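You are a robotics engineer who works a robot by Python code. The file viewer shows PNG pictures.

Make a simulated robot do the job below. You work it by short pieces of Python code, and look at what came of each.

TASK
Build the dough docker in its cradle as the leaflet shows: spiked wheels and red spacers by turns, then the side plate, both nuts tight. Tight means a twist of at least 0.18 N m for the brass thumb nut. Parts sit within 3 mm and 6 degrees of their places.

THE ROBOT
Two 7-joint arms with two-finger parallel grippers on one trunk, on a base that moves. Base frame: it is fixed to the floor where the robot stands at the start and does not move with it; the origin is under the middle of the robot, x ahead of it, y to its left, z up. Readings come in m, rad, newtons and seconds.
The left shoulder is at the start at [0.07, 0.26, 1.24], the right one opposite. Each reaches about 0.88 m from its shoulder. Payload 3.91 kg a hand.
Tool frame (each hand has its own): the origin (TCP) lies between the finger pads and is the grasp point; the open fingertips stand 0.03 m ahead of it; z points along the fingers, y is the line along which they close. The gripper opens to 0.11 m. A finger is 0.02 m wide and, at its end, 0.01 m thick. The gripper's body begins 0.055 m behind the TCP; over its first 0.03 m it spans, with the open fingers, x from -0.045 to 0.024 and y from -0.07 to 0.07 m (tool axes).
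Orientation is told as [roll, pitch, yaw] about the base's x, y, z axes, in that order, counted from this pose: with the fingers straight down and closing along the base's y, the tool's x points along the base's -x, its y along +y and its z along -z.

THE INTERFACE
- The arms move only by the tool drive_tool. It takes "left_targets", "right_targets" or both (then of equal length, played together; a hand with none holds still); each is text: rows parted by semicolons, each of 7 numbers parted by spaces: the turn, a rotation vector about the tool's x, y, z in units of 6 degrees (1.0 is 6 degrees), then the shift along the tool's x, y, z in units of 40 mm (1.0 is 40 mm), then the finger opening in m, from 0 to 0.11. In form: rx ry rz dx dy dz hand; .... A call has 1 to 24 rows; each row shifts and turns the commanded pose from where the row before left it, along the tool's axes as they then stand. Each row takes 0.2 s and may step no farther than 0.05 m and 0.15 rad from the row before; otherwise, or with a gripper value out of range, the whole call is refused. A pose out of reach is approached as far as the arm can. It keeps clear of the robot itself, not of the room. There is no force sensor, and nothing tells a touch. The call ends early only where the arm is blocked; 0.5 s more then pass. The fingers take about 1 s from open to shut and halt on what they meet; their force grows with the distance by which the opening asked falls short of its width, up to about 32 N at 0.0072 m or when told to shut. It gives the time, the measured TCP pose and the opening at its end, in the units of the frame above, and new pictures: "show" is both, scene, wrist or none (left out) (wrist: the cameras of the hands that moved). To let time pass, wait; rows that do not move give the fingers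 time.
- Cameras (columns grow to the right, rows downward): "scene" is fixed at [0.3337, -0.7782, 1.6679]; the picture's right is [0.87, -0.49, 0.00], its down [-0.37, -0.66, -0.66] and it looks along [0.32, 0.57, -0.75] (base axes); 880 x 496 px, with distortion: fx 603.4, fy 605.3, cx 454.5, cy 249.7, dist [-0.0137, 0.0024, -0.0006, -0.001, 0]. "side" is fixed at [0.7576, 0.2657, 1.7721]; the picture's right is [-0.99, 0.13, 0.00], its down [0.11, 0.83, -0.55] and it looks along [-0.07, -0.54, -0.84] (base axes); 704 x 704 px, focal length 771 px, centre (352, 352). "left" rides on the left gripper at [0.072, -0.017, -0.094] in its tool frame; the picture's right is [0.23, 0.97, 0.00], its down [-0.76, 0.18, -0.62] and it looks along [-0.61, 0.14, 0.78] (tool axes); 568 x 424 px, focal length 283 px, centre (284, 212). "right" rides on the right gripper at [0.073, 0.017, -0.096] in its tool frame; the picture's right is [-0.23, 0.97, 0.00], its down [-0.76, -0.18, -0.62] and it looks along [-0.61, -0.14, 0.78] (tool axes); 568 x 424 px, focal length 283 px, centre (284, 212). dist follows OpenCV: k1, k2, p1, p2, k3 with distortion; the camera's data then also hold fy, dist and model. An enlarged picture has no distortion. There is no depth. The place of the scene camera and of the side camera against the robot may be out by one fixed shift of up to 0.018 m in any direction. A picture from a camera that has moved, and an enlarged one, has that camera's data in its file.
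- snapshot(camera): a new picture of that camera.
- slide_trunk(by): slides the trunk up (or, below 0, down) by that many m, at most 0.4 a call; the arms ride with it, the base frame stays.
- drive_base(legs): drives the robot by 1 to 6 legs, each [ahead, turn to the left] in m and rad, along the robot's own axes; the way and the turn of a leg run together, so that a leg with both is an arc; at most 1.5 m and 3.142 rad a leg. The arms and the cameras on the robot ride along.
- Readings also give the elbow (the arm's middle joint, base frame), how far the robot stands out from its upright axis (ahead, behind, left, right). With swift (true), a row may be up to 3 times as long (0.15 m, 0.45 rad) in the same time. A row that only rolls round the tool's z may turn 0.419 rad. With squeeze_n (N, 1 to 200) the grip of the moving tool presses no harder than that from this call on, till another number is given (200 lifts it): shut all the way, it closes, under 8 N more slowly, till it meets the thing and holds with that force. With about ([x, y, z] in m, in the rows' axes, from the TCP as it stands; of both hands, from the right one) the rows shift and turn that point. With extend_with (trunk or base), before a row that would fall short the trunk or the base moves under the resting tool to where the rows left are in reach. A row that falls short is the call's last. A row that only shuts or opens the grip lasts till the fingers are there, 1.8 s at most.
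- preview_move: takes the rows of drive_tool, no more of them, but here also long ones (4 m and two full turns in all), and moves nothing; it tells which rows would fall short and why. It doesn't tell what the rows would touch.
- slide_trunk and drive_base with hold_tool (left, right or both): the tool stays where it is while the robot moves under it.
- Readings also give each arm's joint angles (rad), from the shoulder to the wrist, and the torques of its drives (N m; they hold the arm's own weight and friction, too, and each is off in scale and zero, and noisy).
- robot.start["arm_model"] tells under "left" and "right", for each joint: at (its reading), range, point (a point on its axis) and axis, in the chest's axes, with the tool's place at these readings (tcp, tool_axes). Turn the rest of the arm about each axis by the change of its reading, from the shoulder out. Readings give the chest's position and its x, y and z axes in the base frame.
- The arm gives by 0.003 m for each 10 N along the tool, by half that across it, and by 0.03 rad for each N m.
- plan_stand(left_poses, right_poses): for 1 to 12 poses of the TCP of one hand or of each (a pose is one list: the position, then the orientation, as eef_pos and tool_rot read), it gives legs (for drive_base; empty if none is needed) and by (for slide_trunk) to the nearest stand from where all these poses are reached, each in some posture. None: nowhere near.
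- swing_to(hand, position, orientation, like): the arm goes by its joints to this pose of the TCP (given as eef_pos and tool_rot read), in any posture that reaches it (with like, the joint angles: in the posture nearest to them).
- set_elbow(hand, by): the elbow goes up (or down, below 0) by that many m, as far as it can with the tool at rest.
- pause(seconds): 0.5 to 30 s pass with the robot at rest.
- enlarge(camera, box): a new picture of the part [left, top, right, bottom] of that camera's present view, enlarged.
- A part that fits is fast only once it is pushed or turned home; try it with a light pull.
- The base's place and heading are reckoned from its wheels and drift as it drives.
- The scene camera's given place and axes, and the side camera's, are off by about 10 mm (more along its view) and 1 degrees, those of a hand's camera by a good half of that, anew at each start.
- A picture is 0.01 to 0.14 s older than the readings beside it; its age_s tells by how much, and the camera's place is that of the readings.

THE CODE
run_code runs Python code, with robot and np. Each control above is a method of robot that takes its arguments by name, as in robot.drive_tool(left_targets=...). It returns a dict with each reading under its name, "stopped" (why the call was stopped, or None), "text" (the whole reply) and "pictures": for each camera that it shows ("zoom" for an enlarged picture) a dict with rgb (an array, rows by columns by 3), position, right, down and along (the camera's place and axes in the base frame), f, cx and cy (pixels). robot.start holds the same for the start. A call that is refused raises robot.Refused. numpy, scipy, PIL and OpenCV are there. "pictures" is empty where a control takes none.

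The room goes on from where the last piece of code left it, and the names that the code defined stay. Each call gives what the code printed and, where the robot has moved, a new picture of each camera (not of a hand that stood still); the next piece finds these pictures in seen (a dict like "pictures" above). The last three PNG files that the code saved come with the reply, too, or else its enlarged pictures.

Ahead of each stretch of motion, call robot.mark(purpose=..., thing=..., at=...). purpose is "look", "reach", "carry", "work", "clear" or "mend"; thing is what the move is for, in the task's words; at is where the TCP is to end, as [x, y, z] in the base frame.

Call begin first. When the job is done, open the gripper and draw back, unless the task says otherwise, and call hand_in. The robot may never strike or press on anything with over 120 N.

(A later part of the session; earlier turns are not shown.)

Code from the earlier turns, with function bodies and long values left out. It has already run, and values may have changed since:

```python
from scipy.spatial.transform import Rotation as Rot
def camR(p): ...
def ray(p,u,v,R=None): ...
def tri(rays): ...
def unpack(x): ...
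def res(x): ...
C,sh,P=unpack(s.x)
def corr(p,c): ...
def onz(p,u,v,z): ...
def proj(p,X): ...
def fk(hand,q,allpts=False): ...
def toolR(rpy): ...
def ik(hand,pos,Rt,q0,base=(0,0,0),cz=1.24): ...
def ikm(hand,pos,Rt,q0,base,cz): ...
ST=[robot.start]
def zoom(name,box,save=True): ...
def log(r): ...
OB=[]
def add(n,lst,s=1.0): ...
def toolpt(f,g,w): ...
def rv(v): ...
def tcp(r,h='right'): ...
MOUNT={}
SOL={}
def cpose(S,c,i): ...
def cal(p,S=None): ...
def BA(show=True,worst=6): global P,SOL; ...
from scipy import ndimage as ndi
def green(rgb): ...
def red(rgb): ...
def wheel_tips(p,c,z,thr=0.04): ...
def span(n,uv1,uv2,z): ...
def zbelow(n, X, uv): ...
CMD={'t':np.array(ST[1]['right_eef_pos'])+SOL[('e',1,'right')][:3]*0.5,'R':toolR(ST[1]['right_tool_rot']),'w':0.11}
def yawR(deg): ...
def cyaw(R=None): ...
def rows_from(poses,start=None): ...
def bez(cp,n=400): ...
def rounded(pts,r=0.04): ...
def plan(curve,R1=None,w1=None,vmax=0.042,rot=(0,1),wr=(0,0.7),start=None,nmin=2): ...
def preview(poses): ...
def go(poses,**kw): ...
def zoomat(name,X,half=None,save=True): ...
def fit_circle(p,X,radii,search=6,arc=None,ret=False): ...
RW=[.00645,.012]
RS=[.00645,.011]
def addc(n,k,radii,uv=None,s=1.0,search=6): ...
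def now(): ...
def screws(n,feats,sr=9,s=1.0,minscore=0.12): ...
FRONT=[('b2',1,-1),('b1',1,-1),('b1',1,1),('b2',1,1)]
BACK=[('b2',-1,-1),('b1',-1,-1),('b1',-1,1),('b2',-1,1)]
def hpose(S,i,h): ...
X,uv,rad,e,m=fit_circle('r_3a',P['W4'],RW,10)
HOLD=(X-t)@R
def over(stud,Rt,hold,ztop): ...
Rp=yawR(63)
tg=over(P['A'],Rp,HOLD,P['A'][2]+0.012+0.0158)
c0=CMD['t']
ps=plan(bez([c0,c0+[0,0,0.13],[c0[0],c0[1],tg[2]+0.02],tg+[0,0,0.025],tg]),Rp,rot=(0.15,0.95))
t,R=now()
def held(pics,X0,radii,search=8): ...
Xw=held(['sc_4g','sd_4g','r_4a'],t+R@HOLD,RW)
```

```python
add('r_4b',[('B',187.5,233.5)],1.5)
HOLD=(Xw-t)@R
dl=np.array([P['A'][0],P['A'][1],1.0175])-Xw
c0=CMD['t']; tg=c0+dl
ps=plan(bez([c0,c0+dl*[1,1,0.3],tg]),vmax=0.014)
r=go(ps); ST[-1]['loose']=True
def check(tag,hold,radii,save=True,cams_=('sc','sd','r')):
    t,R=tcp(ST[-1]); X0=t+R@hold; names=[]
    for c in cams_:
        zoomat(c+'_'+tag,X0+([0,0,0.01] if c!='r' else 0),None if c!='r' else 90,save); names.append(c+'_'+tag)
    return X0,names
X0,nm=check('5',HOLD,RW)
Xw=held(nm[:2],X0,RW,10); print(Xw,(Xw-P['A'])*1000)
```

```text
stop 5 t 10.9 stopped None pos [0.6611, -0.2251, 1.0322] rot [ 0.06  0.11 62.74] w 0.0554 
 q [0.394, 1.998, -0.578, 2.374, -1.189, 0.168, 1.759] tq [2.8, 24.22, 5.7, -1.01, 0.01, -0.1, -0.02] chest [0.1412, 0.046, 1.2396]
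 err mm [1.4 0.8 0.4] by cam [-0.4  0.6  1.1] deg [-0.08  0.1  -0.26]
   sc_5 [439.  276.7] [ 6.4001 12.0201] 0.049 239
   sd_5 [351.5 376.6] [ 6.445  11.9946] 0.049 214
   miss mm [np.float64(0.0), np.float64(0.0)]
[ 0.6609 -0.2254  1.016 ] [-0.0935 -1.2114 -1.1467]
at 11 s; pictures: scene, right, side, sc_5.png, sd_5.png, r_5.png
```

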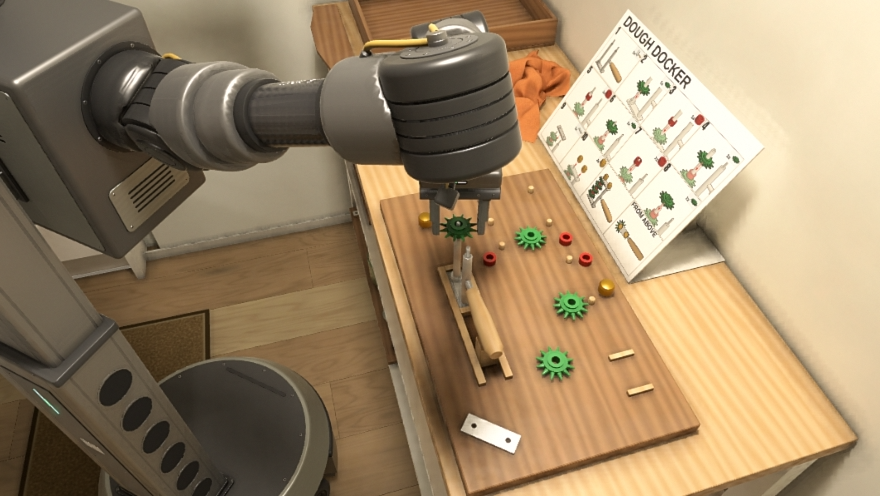

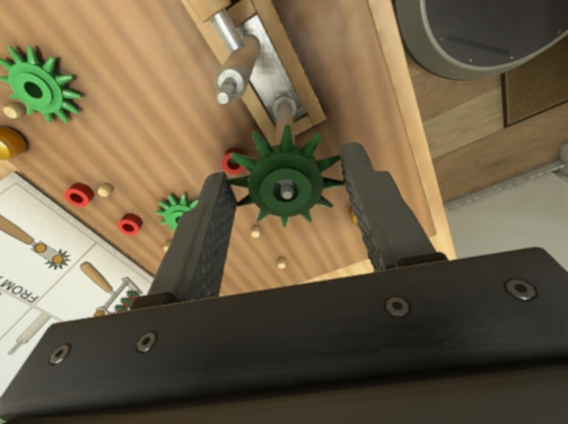

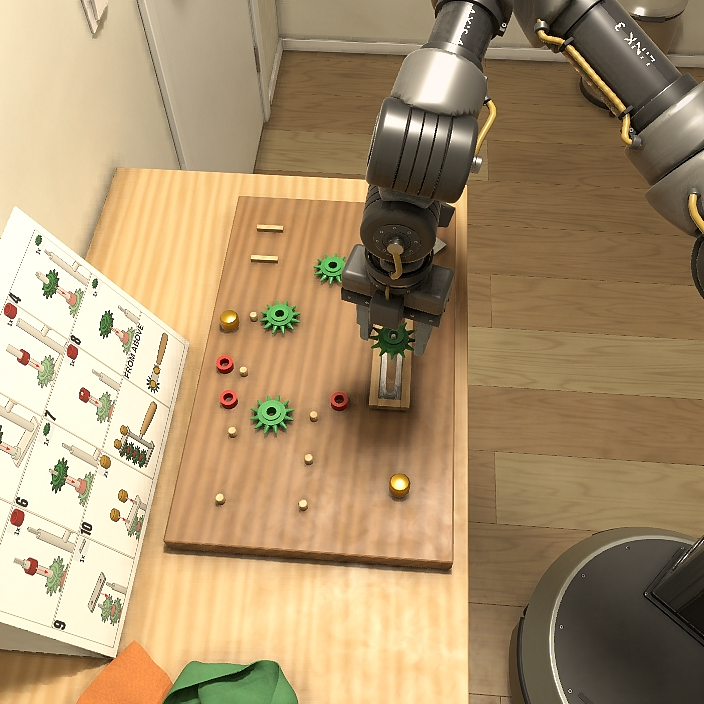

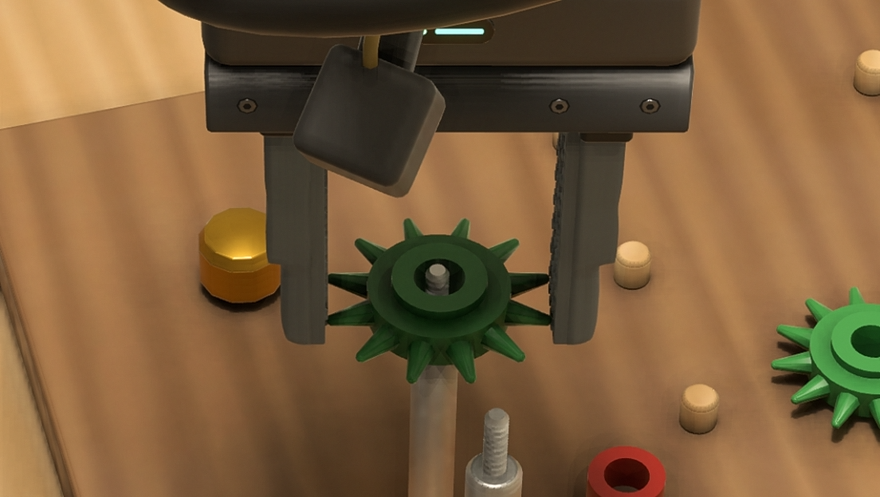

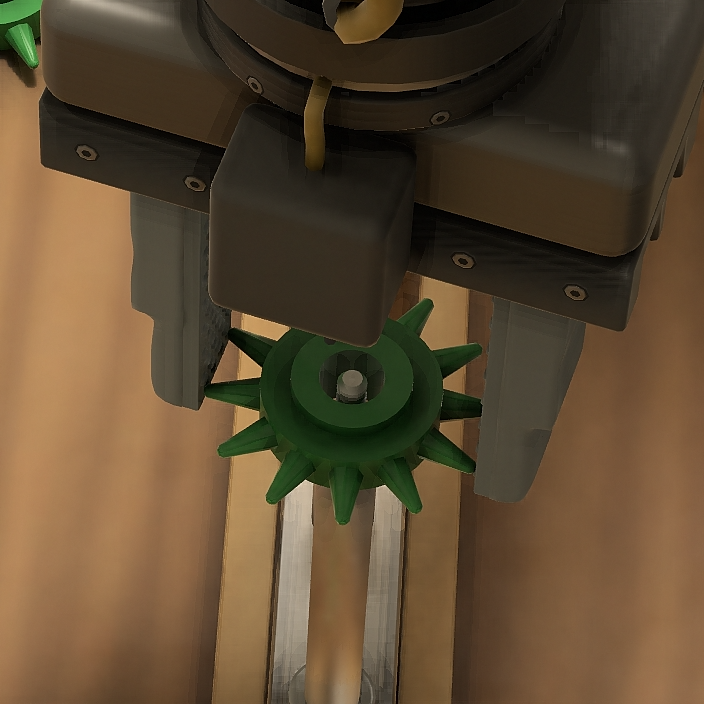

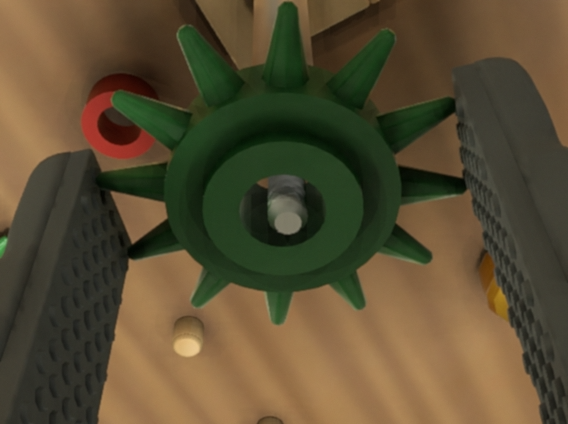

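```python
def slide(Xw,stud,ztop_end,vmax=0.016):
    c0=CMD['t'].copy(); dl=np.array([stud[0]-Xw[0],stud[1]-Xw[1],0]); dz=Xw[2]-ztop_end
    ps=[(c0+dl+[0,0,-0.001],CMD['R'],CMD['w'])]; z=0.001; st=0.003
    while z<dz-1e-6:
        s_=min(st,max((dz-z)*0.6,0.003),dz-z); z+=s_; st=min(st*1.45,vmax); ps.append((c0+dl+[0,0,-z],CMD['R'],CMD['w']))
    return ps
ps=slide(Xw,P['A'],0.969-HOLD[2]); print([round(p_[0][2],4) for p_ in ps])
r=go(ps); ST[-1]['loose']=True
X0,nm=check('6',HOLD,RW)
```

```text
[np.float64(1.0308), np.float64(1.0278), np.float64(1.0234), np.float64(1.0171), np.float64(1.008), np.float64(0.9947), np.float64(0.9787), np.float64(0.9722), np.float64(0.9692), np.float64(0.9679)]
stop 6 t 13.2 stopped None pos [0.6596, -0.2237, 0.9699] rot [ 0.06  0.11 62.74] w 0.0554 
 q [0.349, 1.873, -0.702, 2.34, -1.136, -0.019, 1.737] tq [3.05, 24.5, 4.83, -0.32, 0.09, -0.17, -0.05] chest [0.1413, 0.046, 1.2396]
 err mm [-0.2  1.   2. ] by cam [-1.1  1.6  0.5] deg [-0.08  0.1  -0.26]
at 13 s; pictures: scene, right, side, sc_6.png, sd_6.png, r_6.png
```

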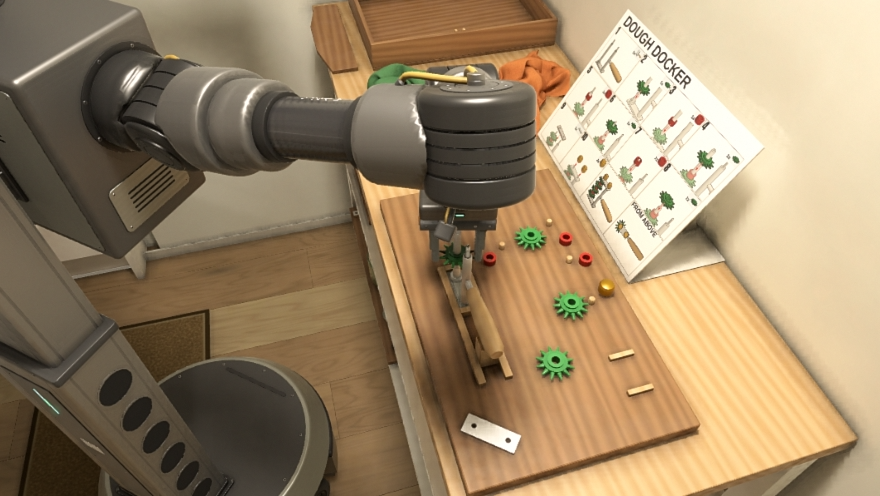

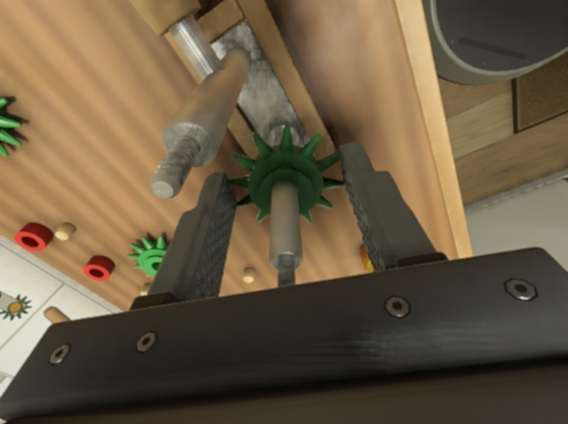

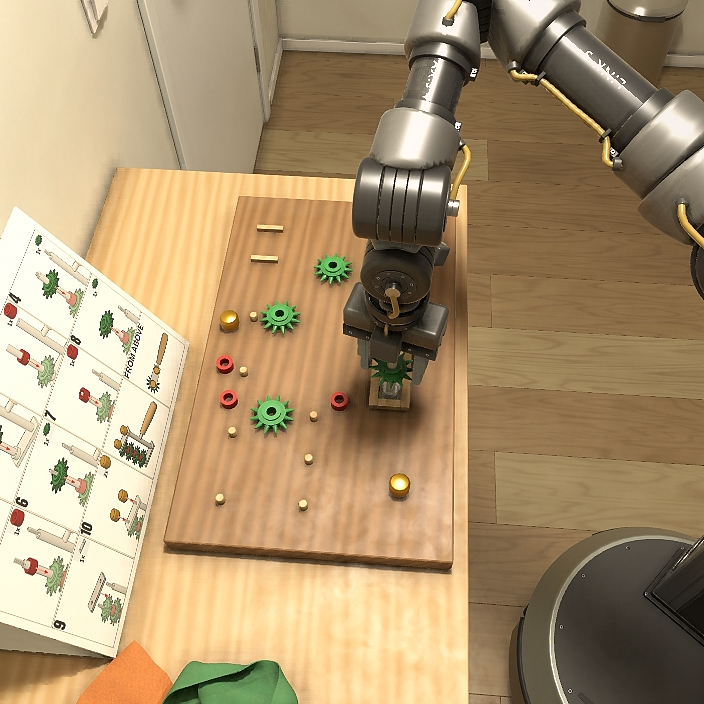

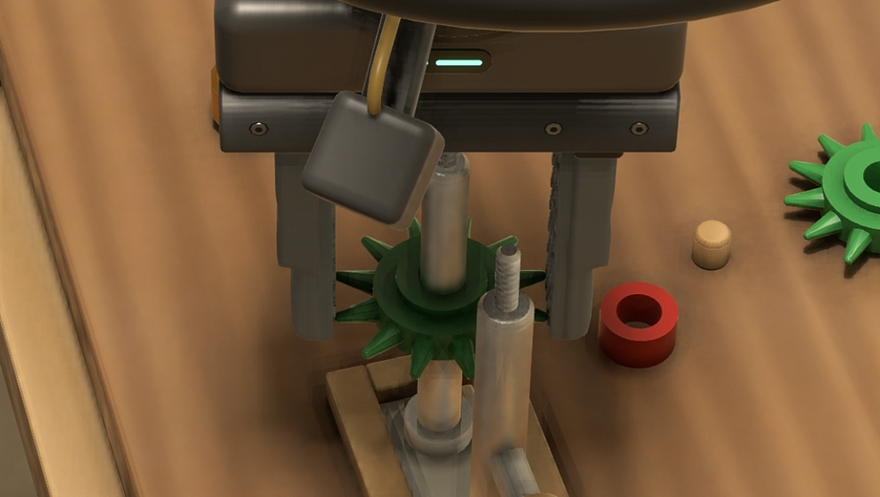

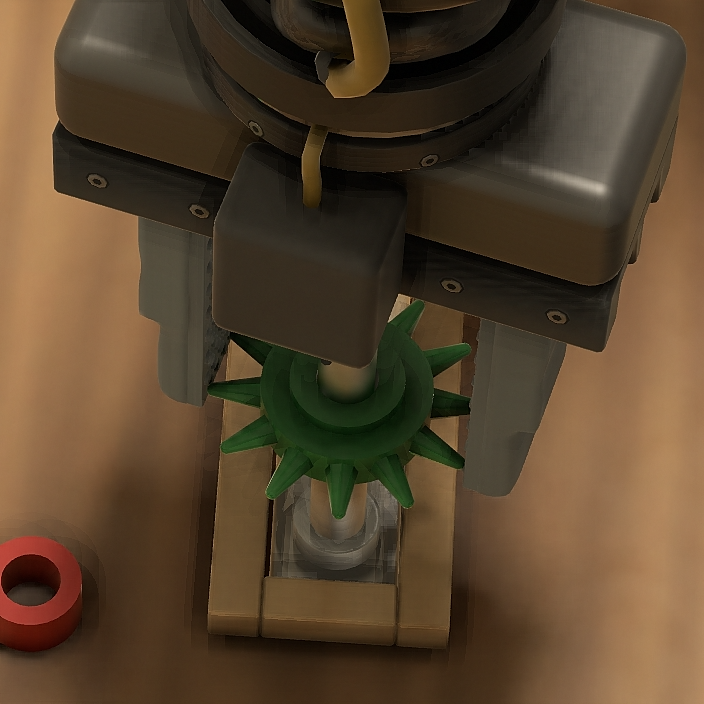

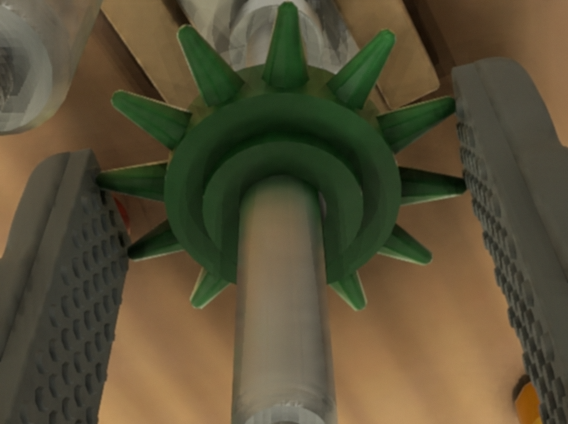

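```python
def box(x0,x1,y0,y1,z0,z1,st=0.004):
    g=[np.linspace(a,b,max(2,int(abs(b-a)/st)+1)) for a,b in((x0,x1),(y0,y1),(z0,z1))]
    X=np.stack(np.meshgrid(*g,indexing='ij'),-1); m=np.ones(X.shape[:3],bool); m[1:-1,1:-1,1:-1]=False; return X[m]
_c=box(-.017,.017,-.017,.017,-.032,0.002)@MOUNT['r'][1].T+[.073,.0165,-.094]
BODY=np.concatenate([box(-.024,.024,-.058,.058,-.11,-.055),box(-.046,-.024,-.02,.02,-.11,-.058),_c,box(-.04,.04,-.04,.04,-.15,-.11,.008)])
def hand_pts(w,heldr=None):
    o=[BODY]
    for s_ in(-1,1):
        o+=[box(-.01,.01,s_*w/2,s_*(w/2+.011),.008,.03,.003),box(-.011,.011,s_*w/2,s_*(w/2+.015),-.042,.008),box(-.013,.013,s_*w/2,s_*(w/2+.017),-.066,-.042)]
    if heldr:
        th=np.linspace(0,6.28,36); o+=[np.stack([heldr*np.cos(th),heldr*np.sin(th),0*th+z],1) for z in(.02,.033)]
    return np.concatenate(o)
u_=(P['B']-P['A'])*[1,1,0]; u_/=np.linalg.norm(u_); UAB=u_
OBST={'A':(P['A'],.006,.9975),'As':(P['A'],.003,1.0175),'B':(P['B'],.007,.9975),'Bs':(P['B'],.003,1.0175),'stack':(P['A'],.0295,.911)}
for j,s_ in enumerate(np.arange(.01,.15,.01)): OBST['h%d'%j]=(P['B']+u_*s_,.014,.961)
for k in('p1','p2','p3','p4','p5'): OBST[k]=(P[k],.0055,.895)
for k in('W1','W2','W3'): OBST[k]=(P[k],.0295,.9)
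for k in('S1','S2','S3'): OBST[k]=(P[k],.011,.896)
for k in('N1','N2'): OBST[k]=(P[k],.0135,.906)
def clearance(ps,skip=(),heldr=None,start=None):
    prev=start or (CMD['t'],CMD['R'],CMD['w']); out=[]
    for p_ in ps:
        best=(9,'')
        for a in(.33,.66,1):
            t=prev[0]+(p_[0]-prev[0])*a; R=prev[1]@rv(Rot.from_matrix(prev[1].T@p_[1]).as_rotvec()*a); w=prev[2]+(p_[2]-prev[2])*a
            X=t+hand_pts(w,heldr)@R.T
            for k,(c,rad,zt) in OBST.items():
                if k in skip: continue
                dr=np.hypot(X[:,0]-c[0],X[:,1]-c[1])-rad; dz=X[:,2]-zt
                dd=np.where((dr>0)&(dz>0),np.hypot(dr,dz),np.maximum(dr,dz)).min()
                if dd<best[0]: best=(dd,k)
        out.append('%s%.0f'%(best[1]+':',best[0]*1000)); prev=p_
    print('clear',' '.join(out))
def adir(deg): return np.array([np.cos(np.deg2rad(deg)),np.sin(np.deg2rad(deg)),0])
ZB=P['W3'][2]-0.0158; ZG=ZB+0.032; print(ZB,P['S1'])
c0=CMD['t'].copy(); tg=np.array([P['S1'][0],P['S1'][1],ZG])
op=[(c0,CMD['R'],0.066)]
cv=rounded([c0,c0+adir(63)*0.04+[0,0,0.03],tg*[1,1,0]+[0,0,1.0],tg],r=[0.03,0.025])
ps=plan(cv,yawR(148),0.036,start=op[-1],rot=(0.12,0.62),wr=(0.25,0.6))
clearance(op+ps,skip=['S1']); print(len(ps)); 
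```

```text
0.8838241920510774 [ 0.7286 -0.2167  0.8956]
clear As:5 As:6 As:6 As:7 As:9 As:12 As:15 As:19 A:22 A:16 A:8 A:-0 A:-4 A:2 A:8 A:17 A:27 As:28 As:23 As:21 stack:20 stack:16 p3:15 p3:9 p3:6 p3:6 p3:6 p3:6 p3:6 p3:6
29
at 13 s; pictures: none, as the robot has not moved
```

```python
def plan(curve,R1=None,w1=None,vmax=0.044,rot=(0,1),wr=(0,0.7),start=None,acc=(2,3),wmax=0.146):
    t0,Ra,w0=(CMD['t'],CMD['R'],CMD['w']) if start is None else start
    R1=Ra if R1 is None else R1; w1=w0 if w1 is None else w1
    s=np.r_[0,np.cumsum(np.linalg.norm(np.diff(curve,axis=0),axis=1))]; L=s[-1]
    dv=Rot.from_matrix(Ra.T@R1).as_rotvec(); U=np.linspace(0,1,600)
    sm=lambda x:(lambda y:0.5*y+0.5*y*y*(3-2*y))(np.clip(x,0,1))
    fr=lambda u:sm((u-rot[0])/(rot[1]-rot[0]))
    cost=np.r_[0,np.cumsum(((np.diff(U)*L/vmax)**4+(np.diff(fr(U))*np.linalg.norm(dv)/wmax)**4)**.25)]
    for n in range(2,80):
        i=np.arange(n); v=np.minimum(1,np.minimum((i+.7)/(acc[0]+.7),(n-1-i+.35)/(acc[1]+.35)))
        if v.sum()>=cost[-1]: break
    u=np.interp(np.cumsum(v)/v.sum()*cost[-1],cost,U); uw=np.clip((u-wr[0])/(wr[1]-wr[0]),0,1)
    return [(np.array([np.interp(a*L,s,curve[:,j]) for j in range(3)]),Ra@rv(dv*b),w0+(w1-w0)*c) for a,b,c in zip(u,fr(u),uw)]
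for yw,rot in((-8,(0.1,0.65)),(-14,(0.1,0.65)),(148,(0.35,0.8))):
    ps=plan(cv,yawR(yw),0.036,start=op[-1],rot=rot,wr=(0.2,0.5),acc=(2,3))
    print(yw); clearance(op+ps,skip=['S1']); preview(op+ps)
    print(ik('right',tg,yawR(yw),np.array(ST[-1]['right_joint angles']),(0.1412,0.046,0.652),1.2396)[0])
```

```text
-8
clear As:5 As:8 As:15 As:23 A:28 A:30 A:32 A:35 A:38 A:42 As:46 stack:36 As:20 As:12 As:11
15 rows: every row is in reach
[ 0.3792  1.6076 -0.6477  2.0191 -1.3137 -0.0838  2.7817]
-14
clear As:5 As:8 As:15 As:23 A:27 A:29 A:31 A:34 A:37 A:40 A:45 stack:37 p3:19 p3:14 p3:14
15 rows: every row is in reach
[ 0.38    1.6075 -0.6483  2.0191 -1.3138 -0.0839  2.8865]
148
clear As:5 As:8 As:17 A:18 A:14 A:13 A:15 A:22 A:25 As:20 As:15 As:12 As:14 As:20 p3:13 p3:6 p3:6
17 rows: every row is in reach
[ 0.3599  1.6081 -0.6292  2.0188 -1.3126 -0.0835  0.0591]
at 13 s; pictures: scene, side
```

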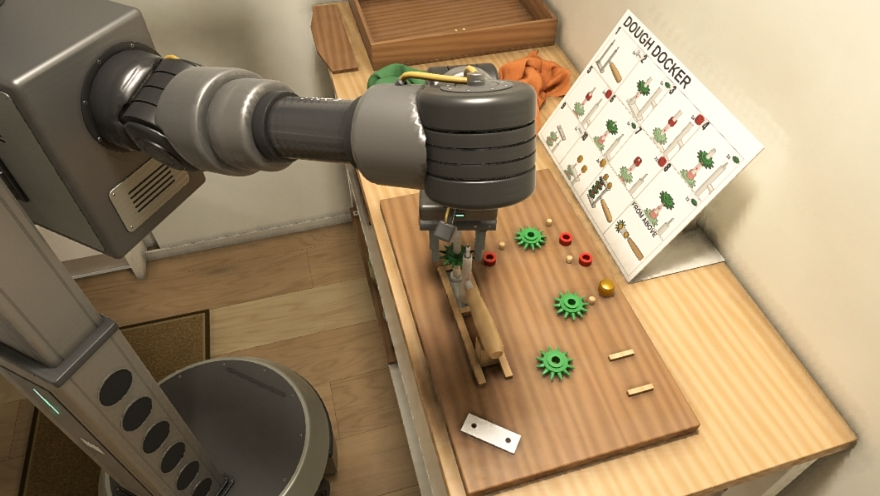

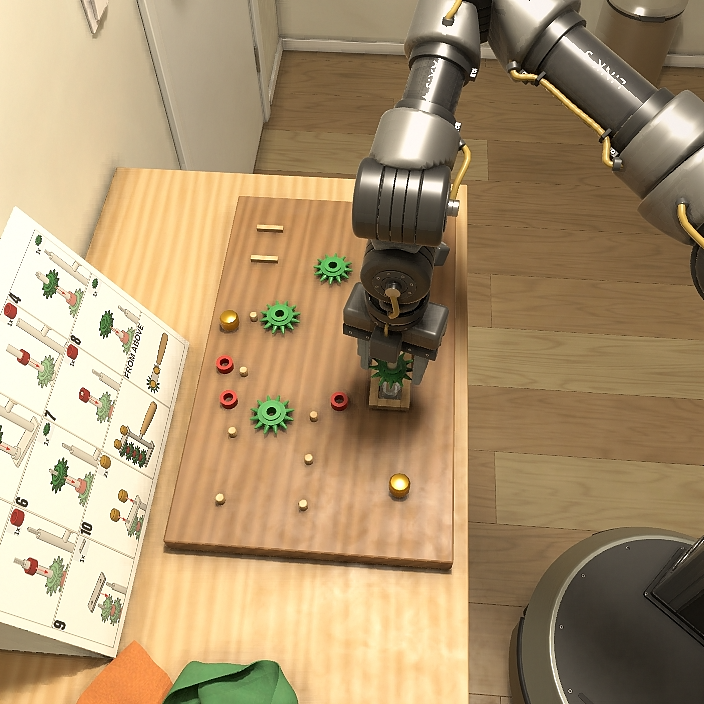

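```python
robot.mark(purpose='clear',thing='spiked wheel',at=[float(v) for v in CMD['t']])
r=go(op); ST[-1]['loose']=True
ps=plan(cv,yawR(-14),0.036,rot=(0.1,0.65),wr=(0.2,0.5),acc=(2,3))
robot.mark(purpose='reach',thing='red spacer',at=[float(v) for v in tg])
r=go(ps); ST[-1]['loose']=True
zoomat('sc_8',P['S1']+[-0.03,0,0.04],85); zoomat('sd_8',P['S1']+[-0.03,0,0.04],70); zoomat('r_8',P['S1'],80)
```

```text
stop 7 t 14.0 stopped None pos [0.6598, -0.2238, 0.9698] rot [ 0.    0.11 62.97] w 0.0654 
 q [0.349, 1.873, -0.702, 2.339, -1.136, -0.019, 1.733] tq [3.02, 23.99, 5.73, 0.27, -0.01, -0.07, -0.06] chest [0.1413, 0.0459, 1.2396]
 err mm [-0.   0.9  1.9] by cam [-0.1  1.8  1.6] deg [-0.1   0.05 -0.03]
stop 8 t 17.2 stopped None pos [0.7299, -0.2164, 0.917] rot [  0.06   0.17 -13.87] w 0.0354 
 q [-0.059, 1.674, -0.288, 2.026, -1.215, -0.054, 2.901] tq [5.79, 29.07, 5.87, 1.06, 0.12, -0.09, -0.08] chest [0.1412, 0.0463, 1.2387]
 err mm [1.3 0.3 1.2] by cam [-0.1  0.8 -0.2] deg [0.1  0.15 0.13]
at 17 s; pictures: scene, right, side, sc_8.png, sd_8.png, r_8.png
```

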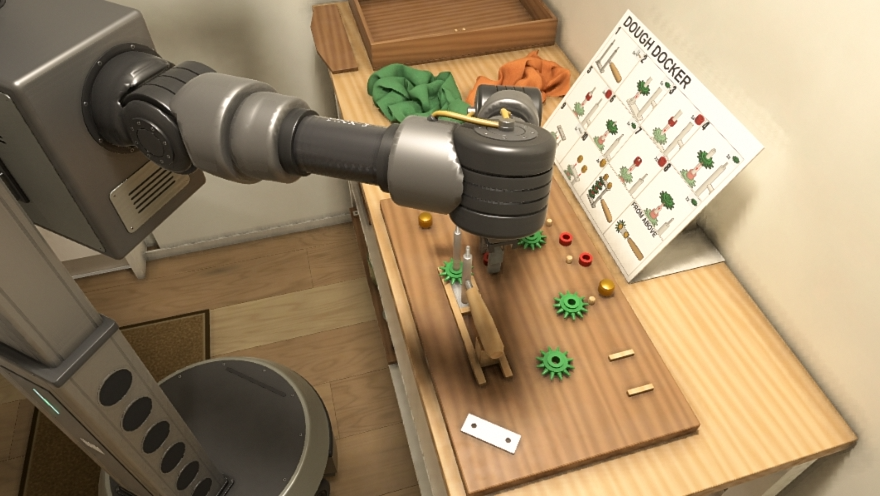

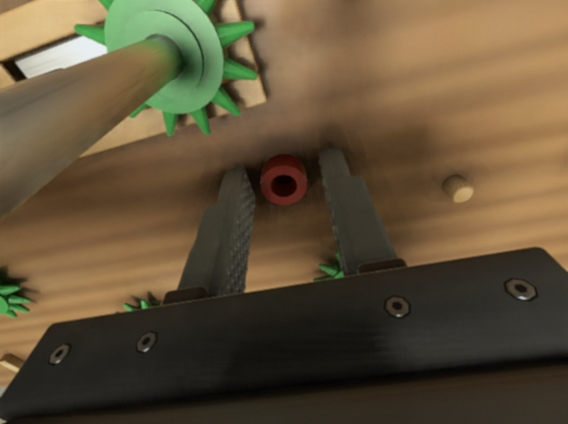

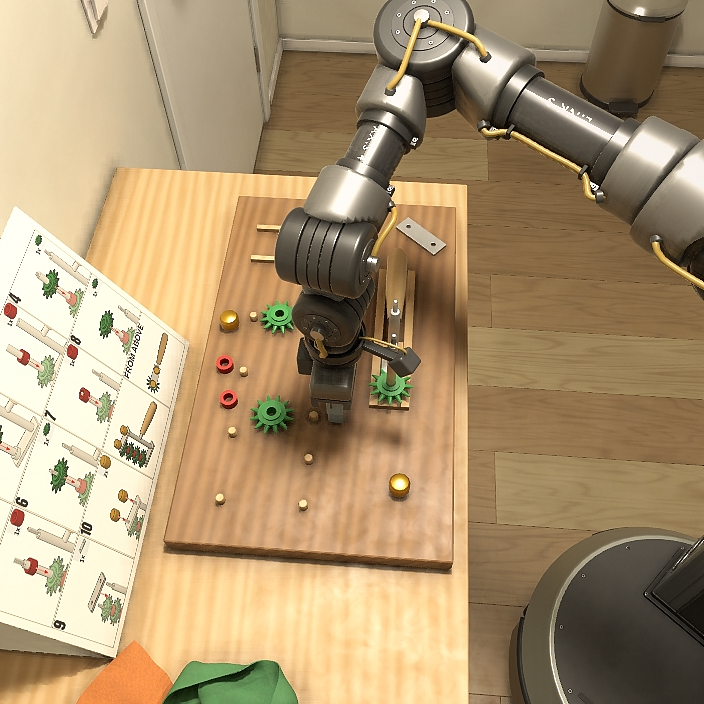

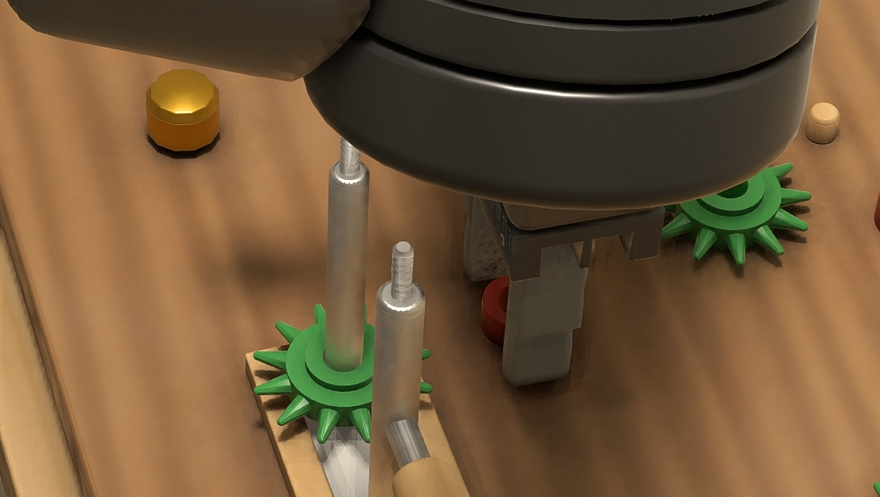

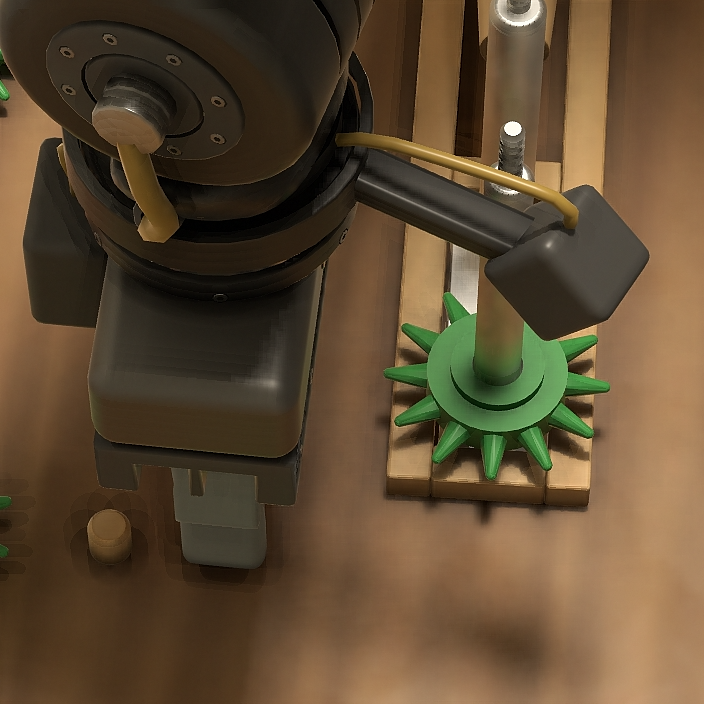

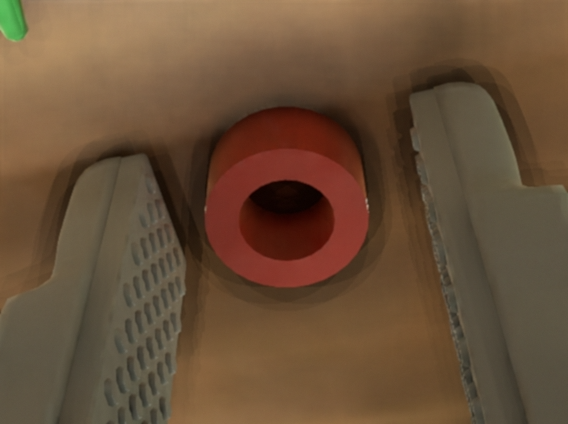

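```python
print('stud A now',proj(cal('sd_8'),P['A']),'(seen 512,128)  B',proj(cal('sc_8'),P['B']),'(seen 402,247)')
Xs=held(['sc_8','sd_8'],[P['A'][0],P['A'][1],0.9104],[.012],5); print('wheel 1 top',Xs,(Xs-P['A'])*1000)
r=go([(CMD['t'],CMD['R'],0.017)]); ST[-1]['loose']=True
def inhand(name,ztool,radii,search=12,save=True):
    """top centre of the held part in the tool frame, from the hand camera, for a known depth"""
    t,R=now(); zoomat(name,t+R@[0,0,ztool],80,save)
    X,uv,rad,e,m=fit_circle(name,t+R@[0,0,ztool],radii,search); h=(X-t)@R; print('in hand',h*1000,rad*1000,round(e,3),m); return h
HOLD=inhand('r_9',CMD['t'][2]+0.0008-P['S1'][2],RS)
```

```text
stud A now [510.5729 127.8286] (seen 512,128)  B [403.8531 247.7103] (seen 402,247)
   sc_8 [342.8 361.3] [12.0893] 0.14 84
   sd_8 [497.3 364. ] [11.9884] 0.07 89
   miss mm [np.float64(0.17), np.float64(0.17)]
wheel 1 top [ 0.6603 -0.2242  0.9101] [  -0.6621    0.068  -107.0916]
stop 9 t 18.1 stopped None pos [0.7304, -0.2166, 0.9175] rot [  0.06   0.17 -13.87] w 0.021 
 q [-0.059, 1.676, -0.286, 2.026, -1.215, -0.051, 2.899] tq [5.83, 28.34, 6.34, 0.12, 0.08, -0.03, -0.07] chest [0.1413, 0.0462, 1.2386]
 err mm [1.8 0.1 1.7] by cam [0.4 0.6 0.3] deg [0.1  0.15 0.13]
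in hand [-0.0082 -0.2039 21.0506] [ 6.4405 11.1192] 0.028 231
at 18 s; pictures: scene, right, side, r_9.png
```

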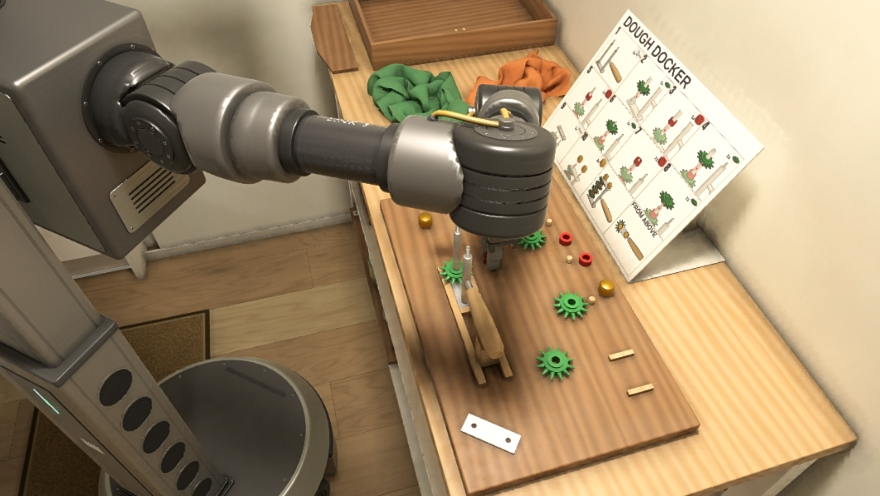

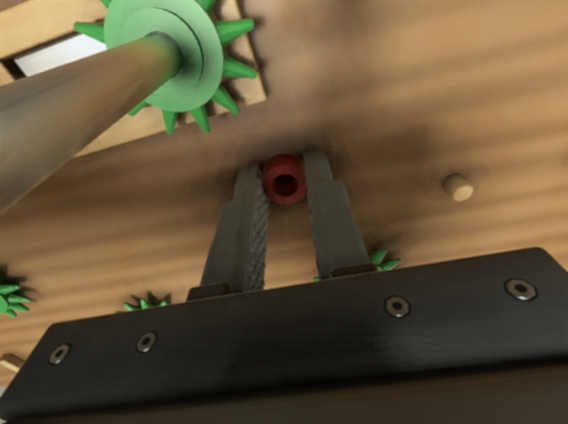

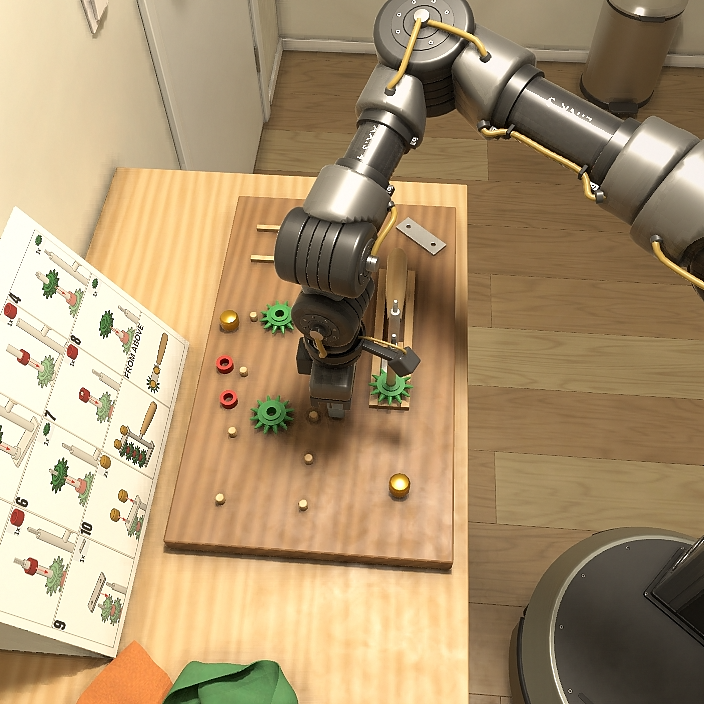

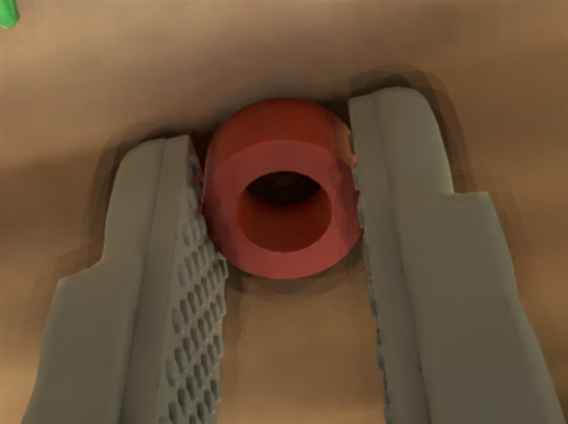

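```python
del OBST['S1']
OFF=np.array([.0007,.0004,.001])
AA=P['A']+[-0.0004,0,0]
def to_stud(stud,Rp,hold,h,zbot,heldr,rot=(0.2,0.8),skip=()):
    """lift, swing over and come down the stud until the part's underside is at zbot"""
    c0=CMD['t'].copy(); up=over(stud,Rp,hold,stud[2]+0.008+h)-OFF; end=over(stud,Rp,hold,zbot+h)-OFF
    zt=up[2]+0.016; dxy=np.linalg.norm((up-c0)[:2])
    k=np.array([c0[0],c0[1],zt]); k=k+(up-c0)*[1,1,0]*max(0,(dxy-0.11)/dxy)*0.5
    cv=rounded([c0,c0+[0,0,0.03],k,up*[1,1,0]+[0,0,zt],up],r=[0.02,min(0.06,dxy*.45),0.016])
    ps=plan(cv,Rp,rot=rot,acc=(2,2))
    dz=up[2]-end[2]
    for f in (0.2,0.5,0.8,0.97,1): ps.append((up-[0,0,dz*f],Rp,CMD['w']))
    clearance(ps[:-5],heldr=heldr,skip=skip); return ps
ps=to_stud(AA,yawR(63),HOLD,0.0116,1.001,0.011)
print(len(ps)); print([tuple(np.round((p_[0]-AA)*1000).astype(int).tolist()) for p_ in ps])
```

```text
clear p3:15 p3:18 stack:33 As:45 A:51 A:51 A:48 A:48 As:46 As:42 As:34 As:23 As:15 As:9
19
[(68, 8, -90), (68, 8, -63), (68, 8, -39), (68, 8, -24), (68, 8, -11), (68, 8, 0), (68, 8, 12), (68, 8, 23), (67, 7, 35), (61, 7, 47), (48, 5, 54), (20, 2, 56), (0, 0, 46), (-1, 0, 40), (-1, 0, 35), (-1, 0, 28), (-1, 0, 20), (-1, 0, 16), (-1, 0, 15)]
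at 18 s; pictures: none, as the robot has not moved
```

```python
robot.mark(purpose='carry',thing='red spacer',at=[float(AA[0]),float(AA[1]),0.969])
r=go(ps); ST[-1]['loose']=True
X0,nm=check('10',HOLD,RS)
Xw=held(nm[:2],X0,RS,10); print(Xw,(Xw-P['A'])*1000)
As=held(nm[:2],AA,[.0022],4); print('stud',As,(As-P['A'])*1000)
```

```text
stop 10 t 22.3 stopped None pos [0.6591, -0.2234, 1.0339] rot [ 0.    0.23 62.97] w 0.021 
 q [0.337, 2.026, -0.548, 2.381, -1.147, 0.171, 1.772] tq [3.13, 23.98, 5.55, -0.59, -0.05, 0.01, -0.08] chest [0.1423, 0.0467, 1.2398]
 err mm [-0.6  1.1  1.2] by cam [-2.2  2.   1.8] deg [-0.2   0.1  -0.03]
   sc_10 [438.6 274.8] [ 6.3087 10.9347] 0.136 230
   sd_10 [350.1 374.6] [ 6.4811 10.9872] 0.043 201
   miss mm [np.float64(0.0), np.float64(0.0)]
[ 0.659  -0.224   1.0143] [-2.0215  0.1974 -2.9145]
   sc_10 [444.1 263.2] [2.0441] 0.077 109
   sd_10 [342.6 366.7] [2.028] 0.066 115
   miss mm [np.float64(0.03), np.float64(0.03)]
stud [ 0.6606 -0.2239  1.0175] [-0.4207  0.3468  0.3238]
at 22 s; pictures: scene, right, side, sc_10.png, sd_10.png, r_10.png
```

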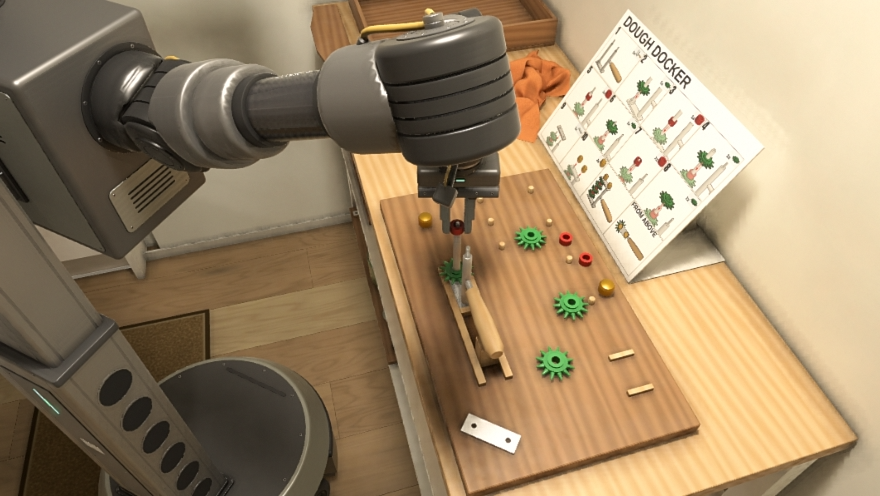

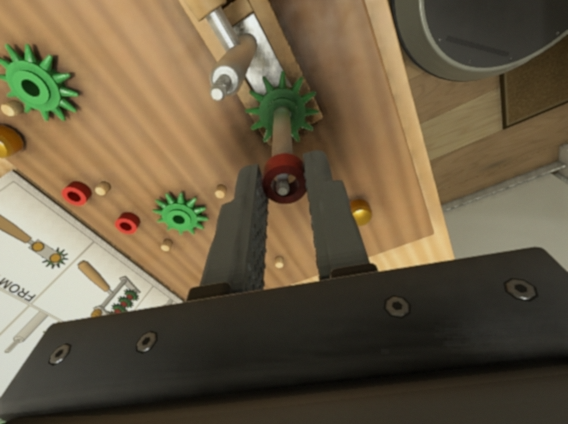

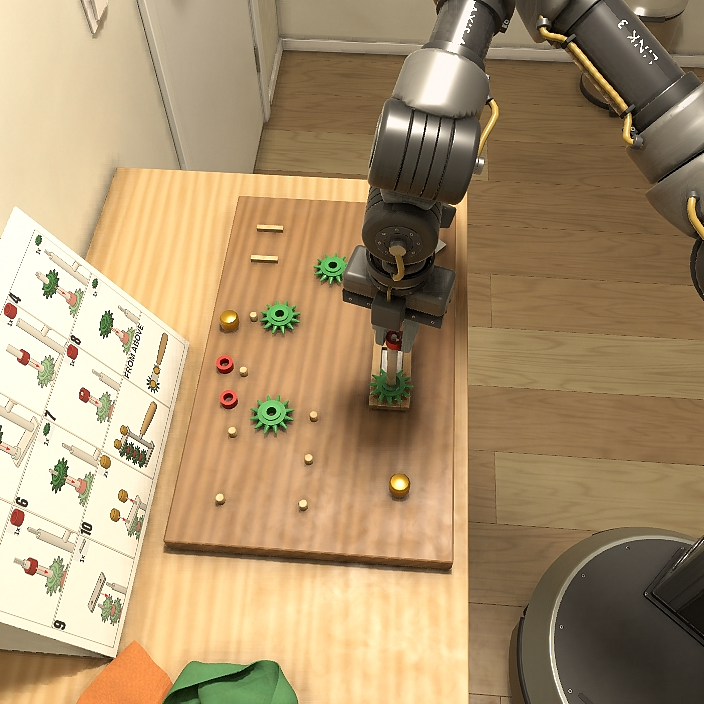

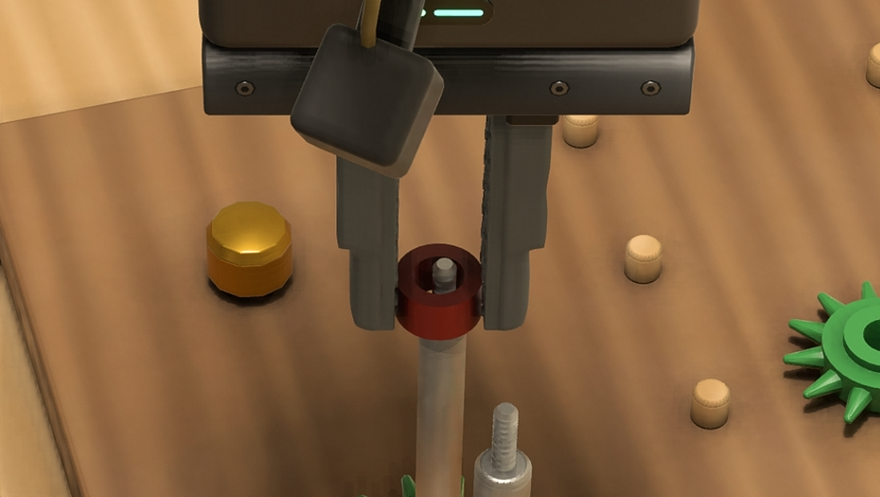

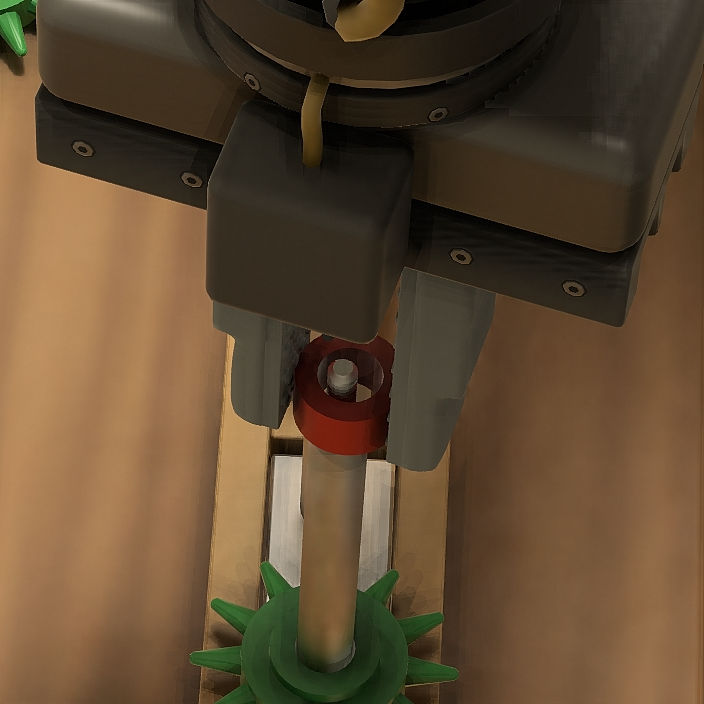

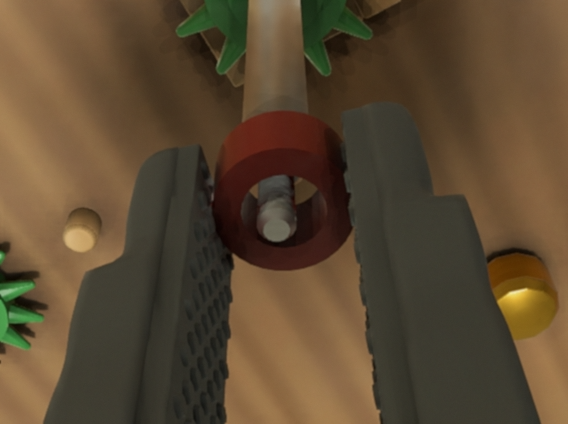

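```python
AA=As.copy()
ps=slide(Xw,AA,0.969-HOLD[2])
r=go(ps); ST[-1]['loose']=True
X0,nm=check('11',HOLD,RS,cams_=('sc','r'))
```

```text
stop 11 t 24.7 stopped None pos [0.6617, -0.2241, 0.9665] rot [ 0.    0.23 62.97] w 0.021 
 q [0.286, 1.887, -0.672, 2.33, -1.101, -0.021, 1.73] tq [4.02, 26.45, 5.13, -0.31, -0.07, -0.13, -0.09] chest [0.1425, 0.0467, 1.2397]
 err mm [0.4 0.3 0.2] by cam [ 0.1 -0.5  0.7] deg [-0.2   0.1  -0.03]
at 25 s; pictures: scene, right, side, sc_11.png, r_11.png
```

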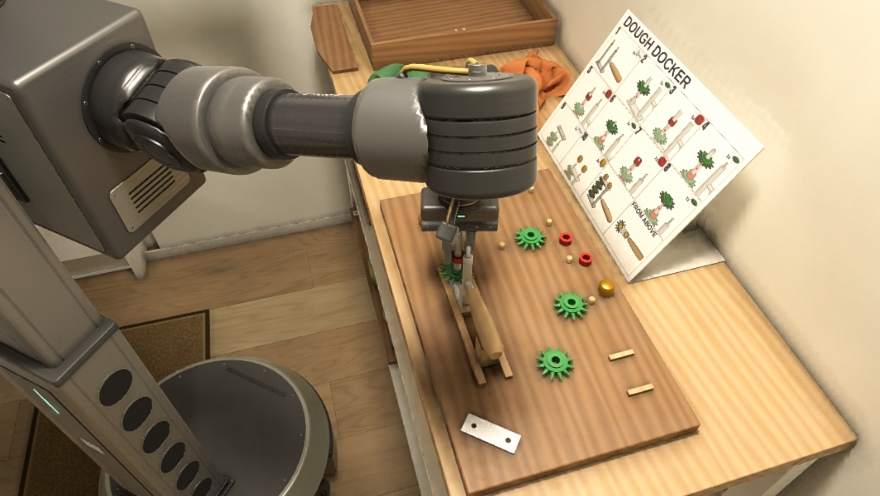

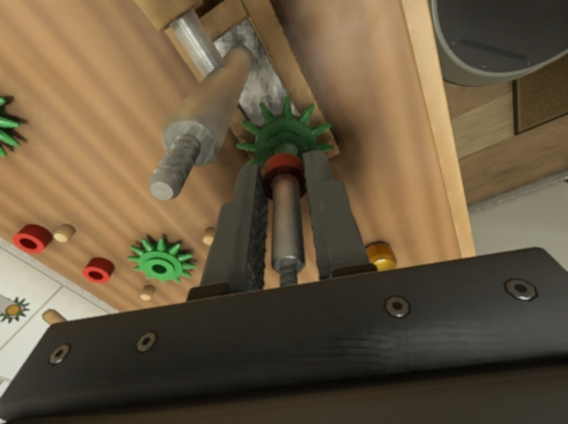

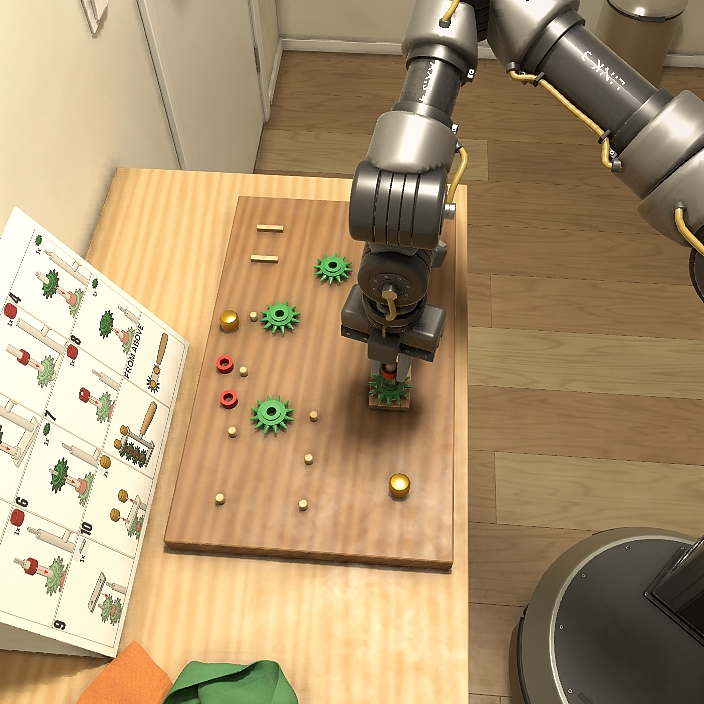

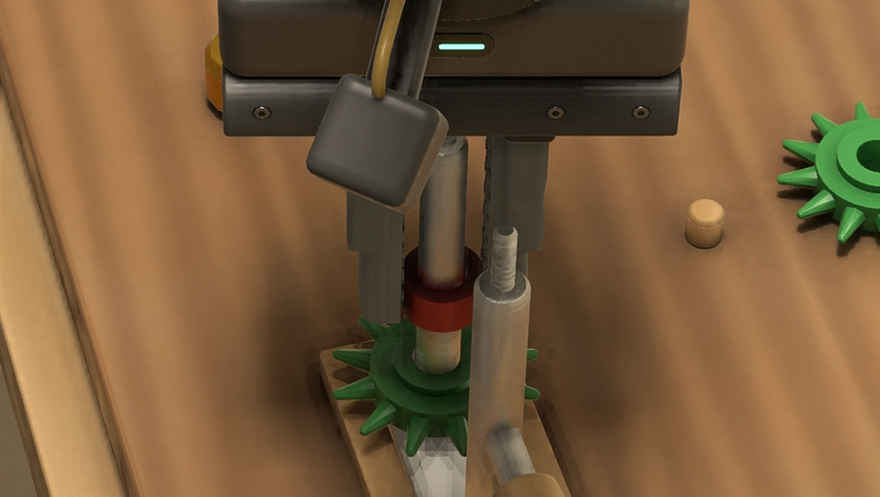

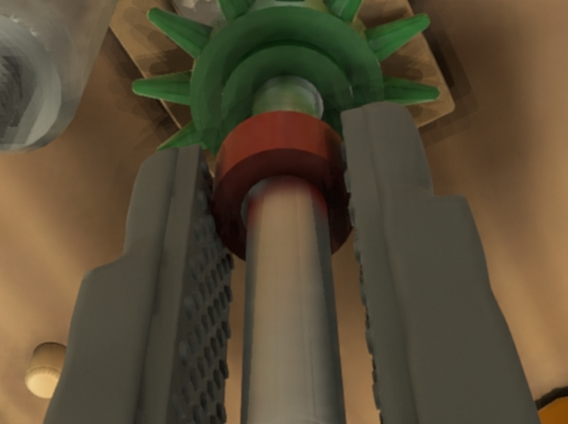

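```python
OFF=np.array([.0003,.0004,.0008])
def fetch(k,yaw,wopen,wrel,thing,prev,zg=None,exit_deg=None,rot=(0.15,0.75),wr=(0.05,0.6),dry=False,zmid=0.985):
    c0=CMD['t'].copy(); tg=np.array([P[k][0],P[k][1],zg or ZG+0.0005])-OFF
    op=[(c0,CMD['R'],wrel)]; ex=cyaw() if exit_deg is None else exit_deg
    e1=c0+adir(ex)*0.05+[0,0,0.025]; 
    cv=rounded([c0,e1,tg*[1,1,0]+[0,0,zmid],tg],r=[0.025,0.04])
    ps=plan(cv,yawR(yaw),wopen,start=op[-1],rot=rot,wr=wr,acc=(2,3))
    clearance(op+ps,skip=[k])
    if dry: return op+ps
    robot.mark(purpose='clear',thing=prev,at=[float(v) for v in c0]); go(op); ST[-1]['loose']=True
    robot.mark(purpose='reach',thing=thing,at=[float(v) for v in tg]); go(ps); ST[-1]['loose']=True
OBST['stack2']=(P['A'],.011,.9225)
ps=fetch('W3',21.5,0.071,0.036,'spiked wheel','red spacer',dry=True); preview(ps)
```

```text
clear As:4 As:5 As:12 As:26 As:42 As:53 As:53 As:57 S3:44 S3:21 S3:19 S3:19
12 rows: every row is in reach
at 25 s; pictures: scene, side
```

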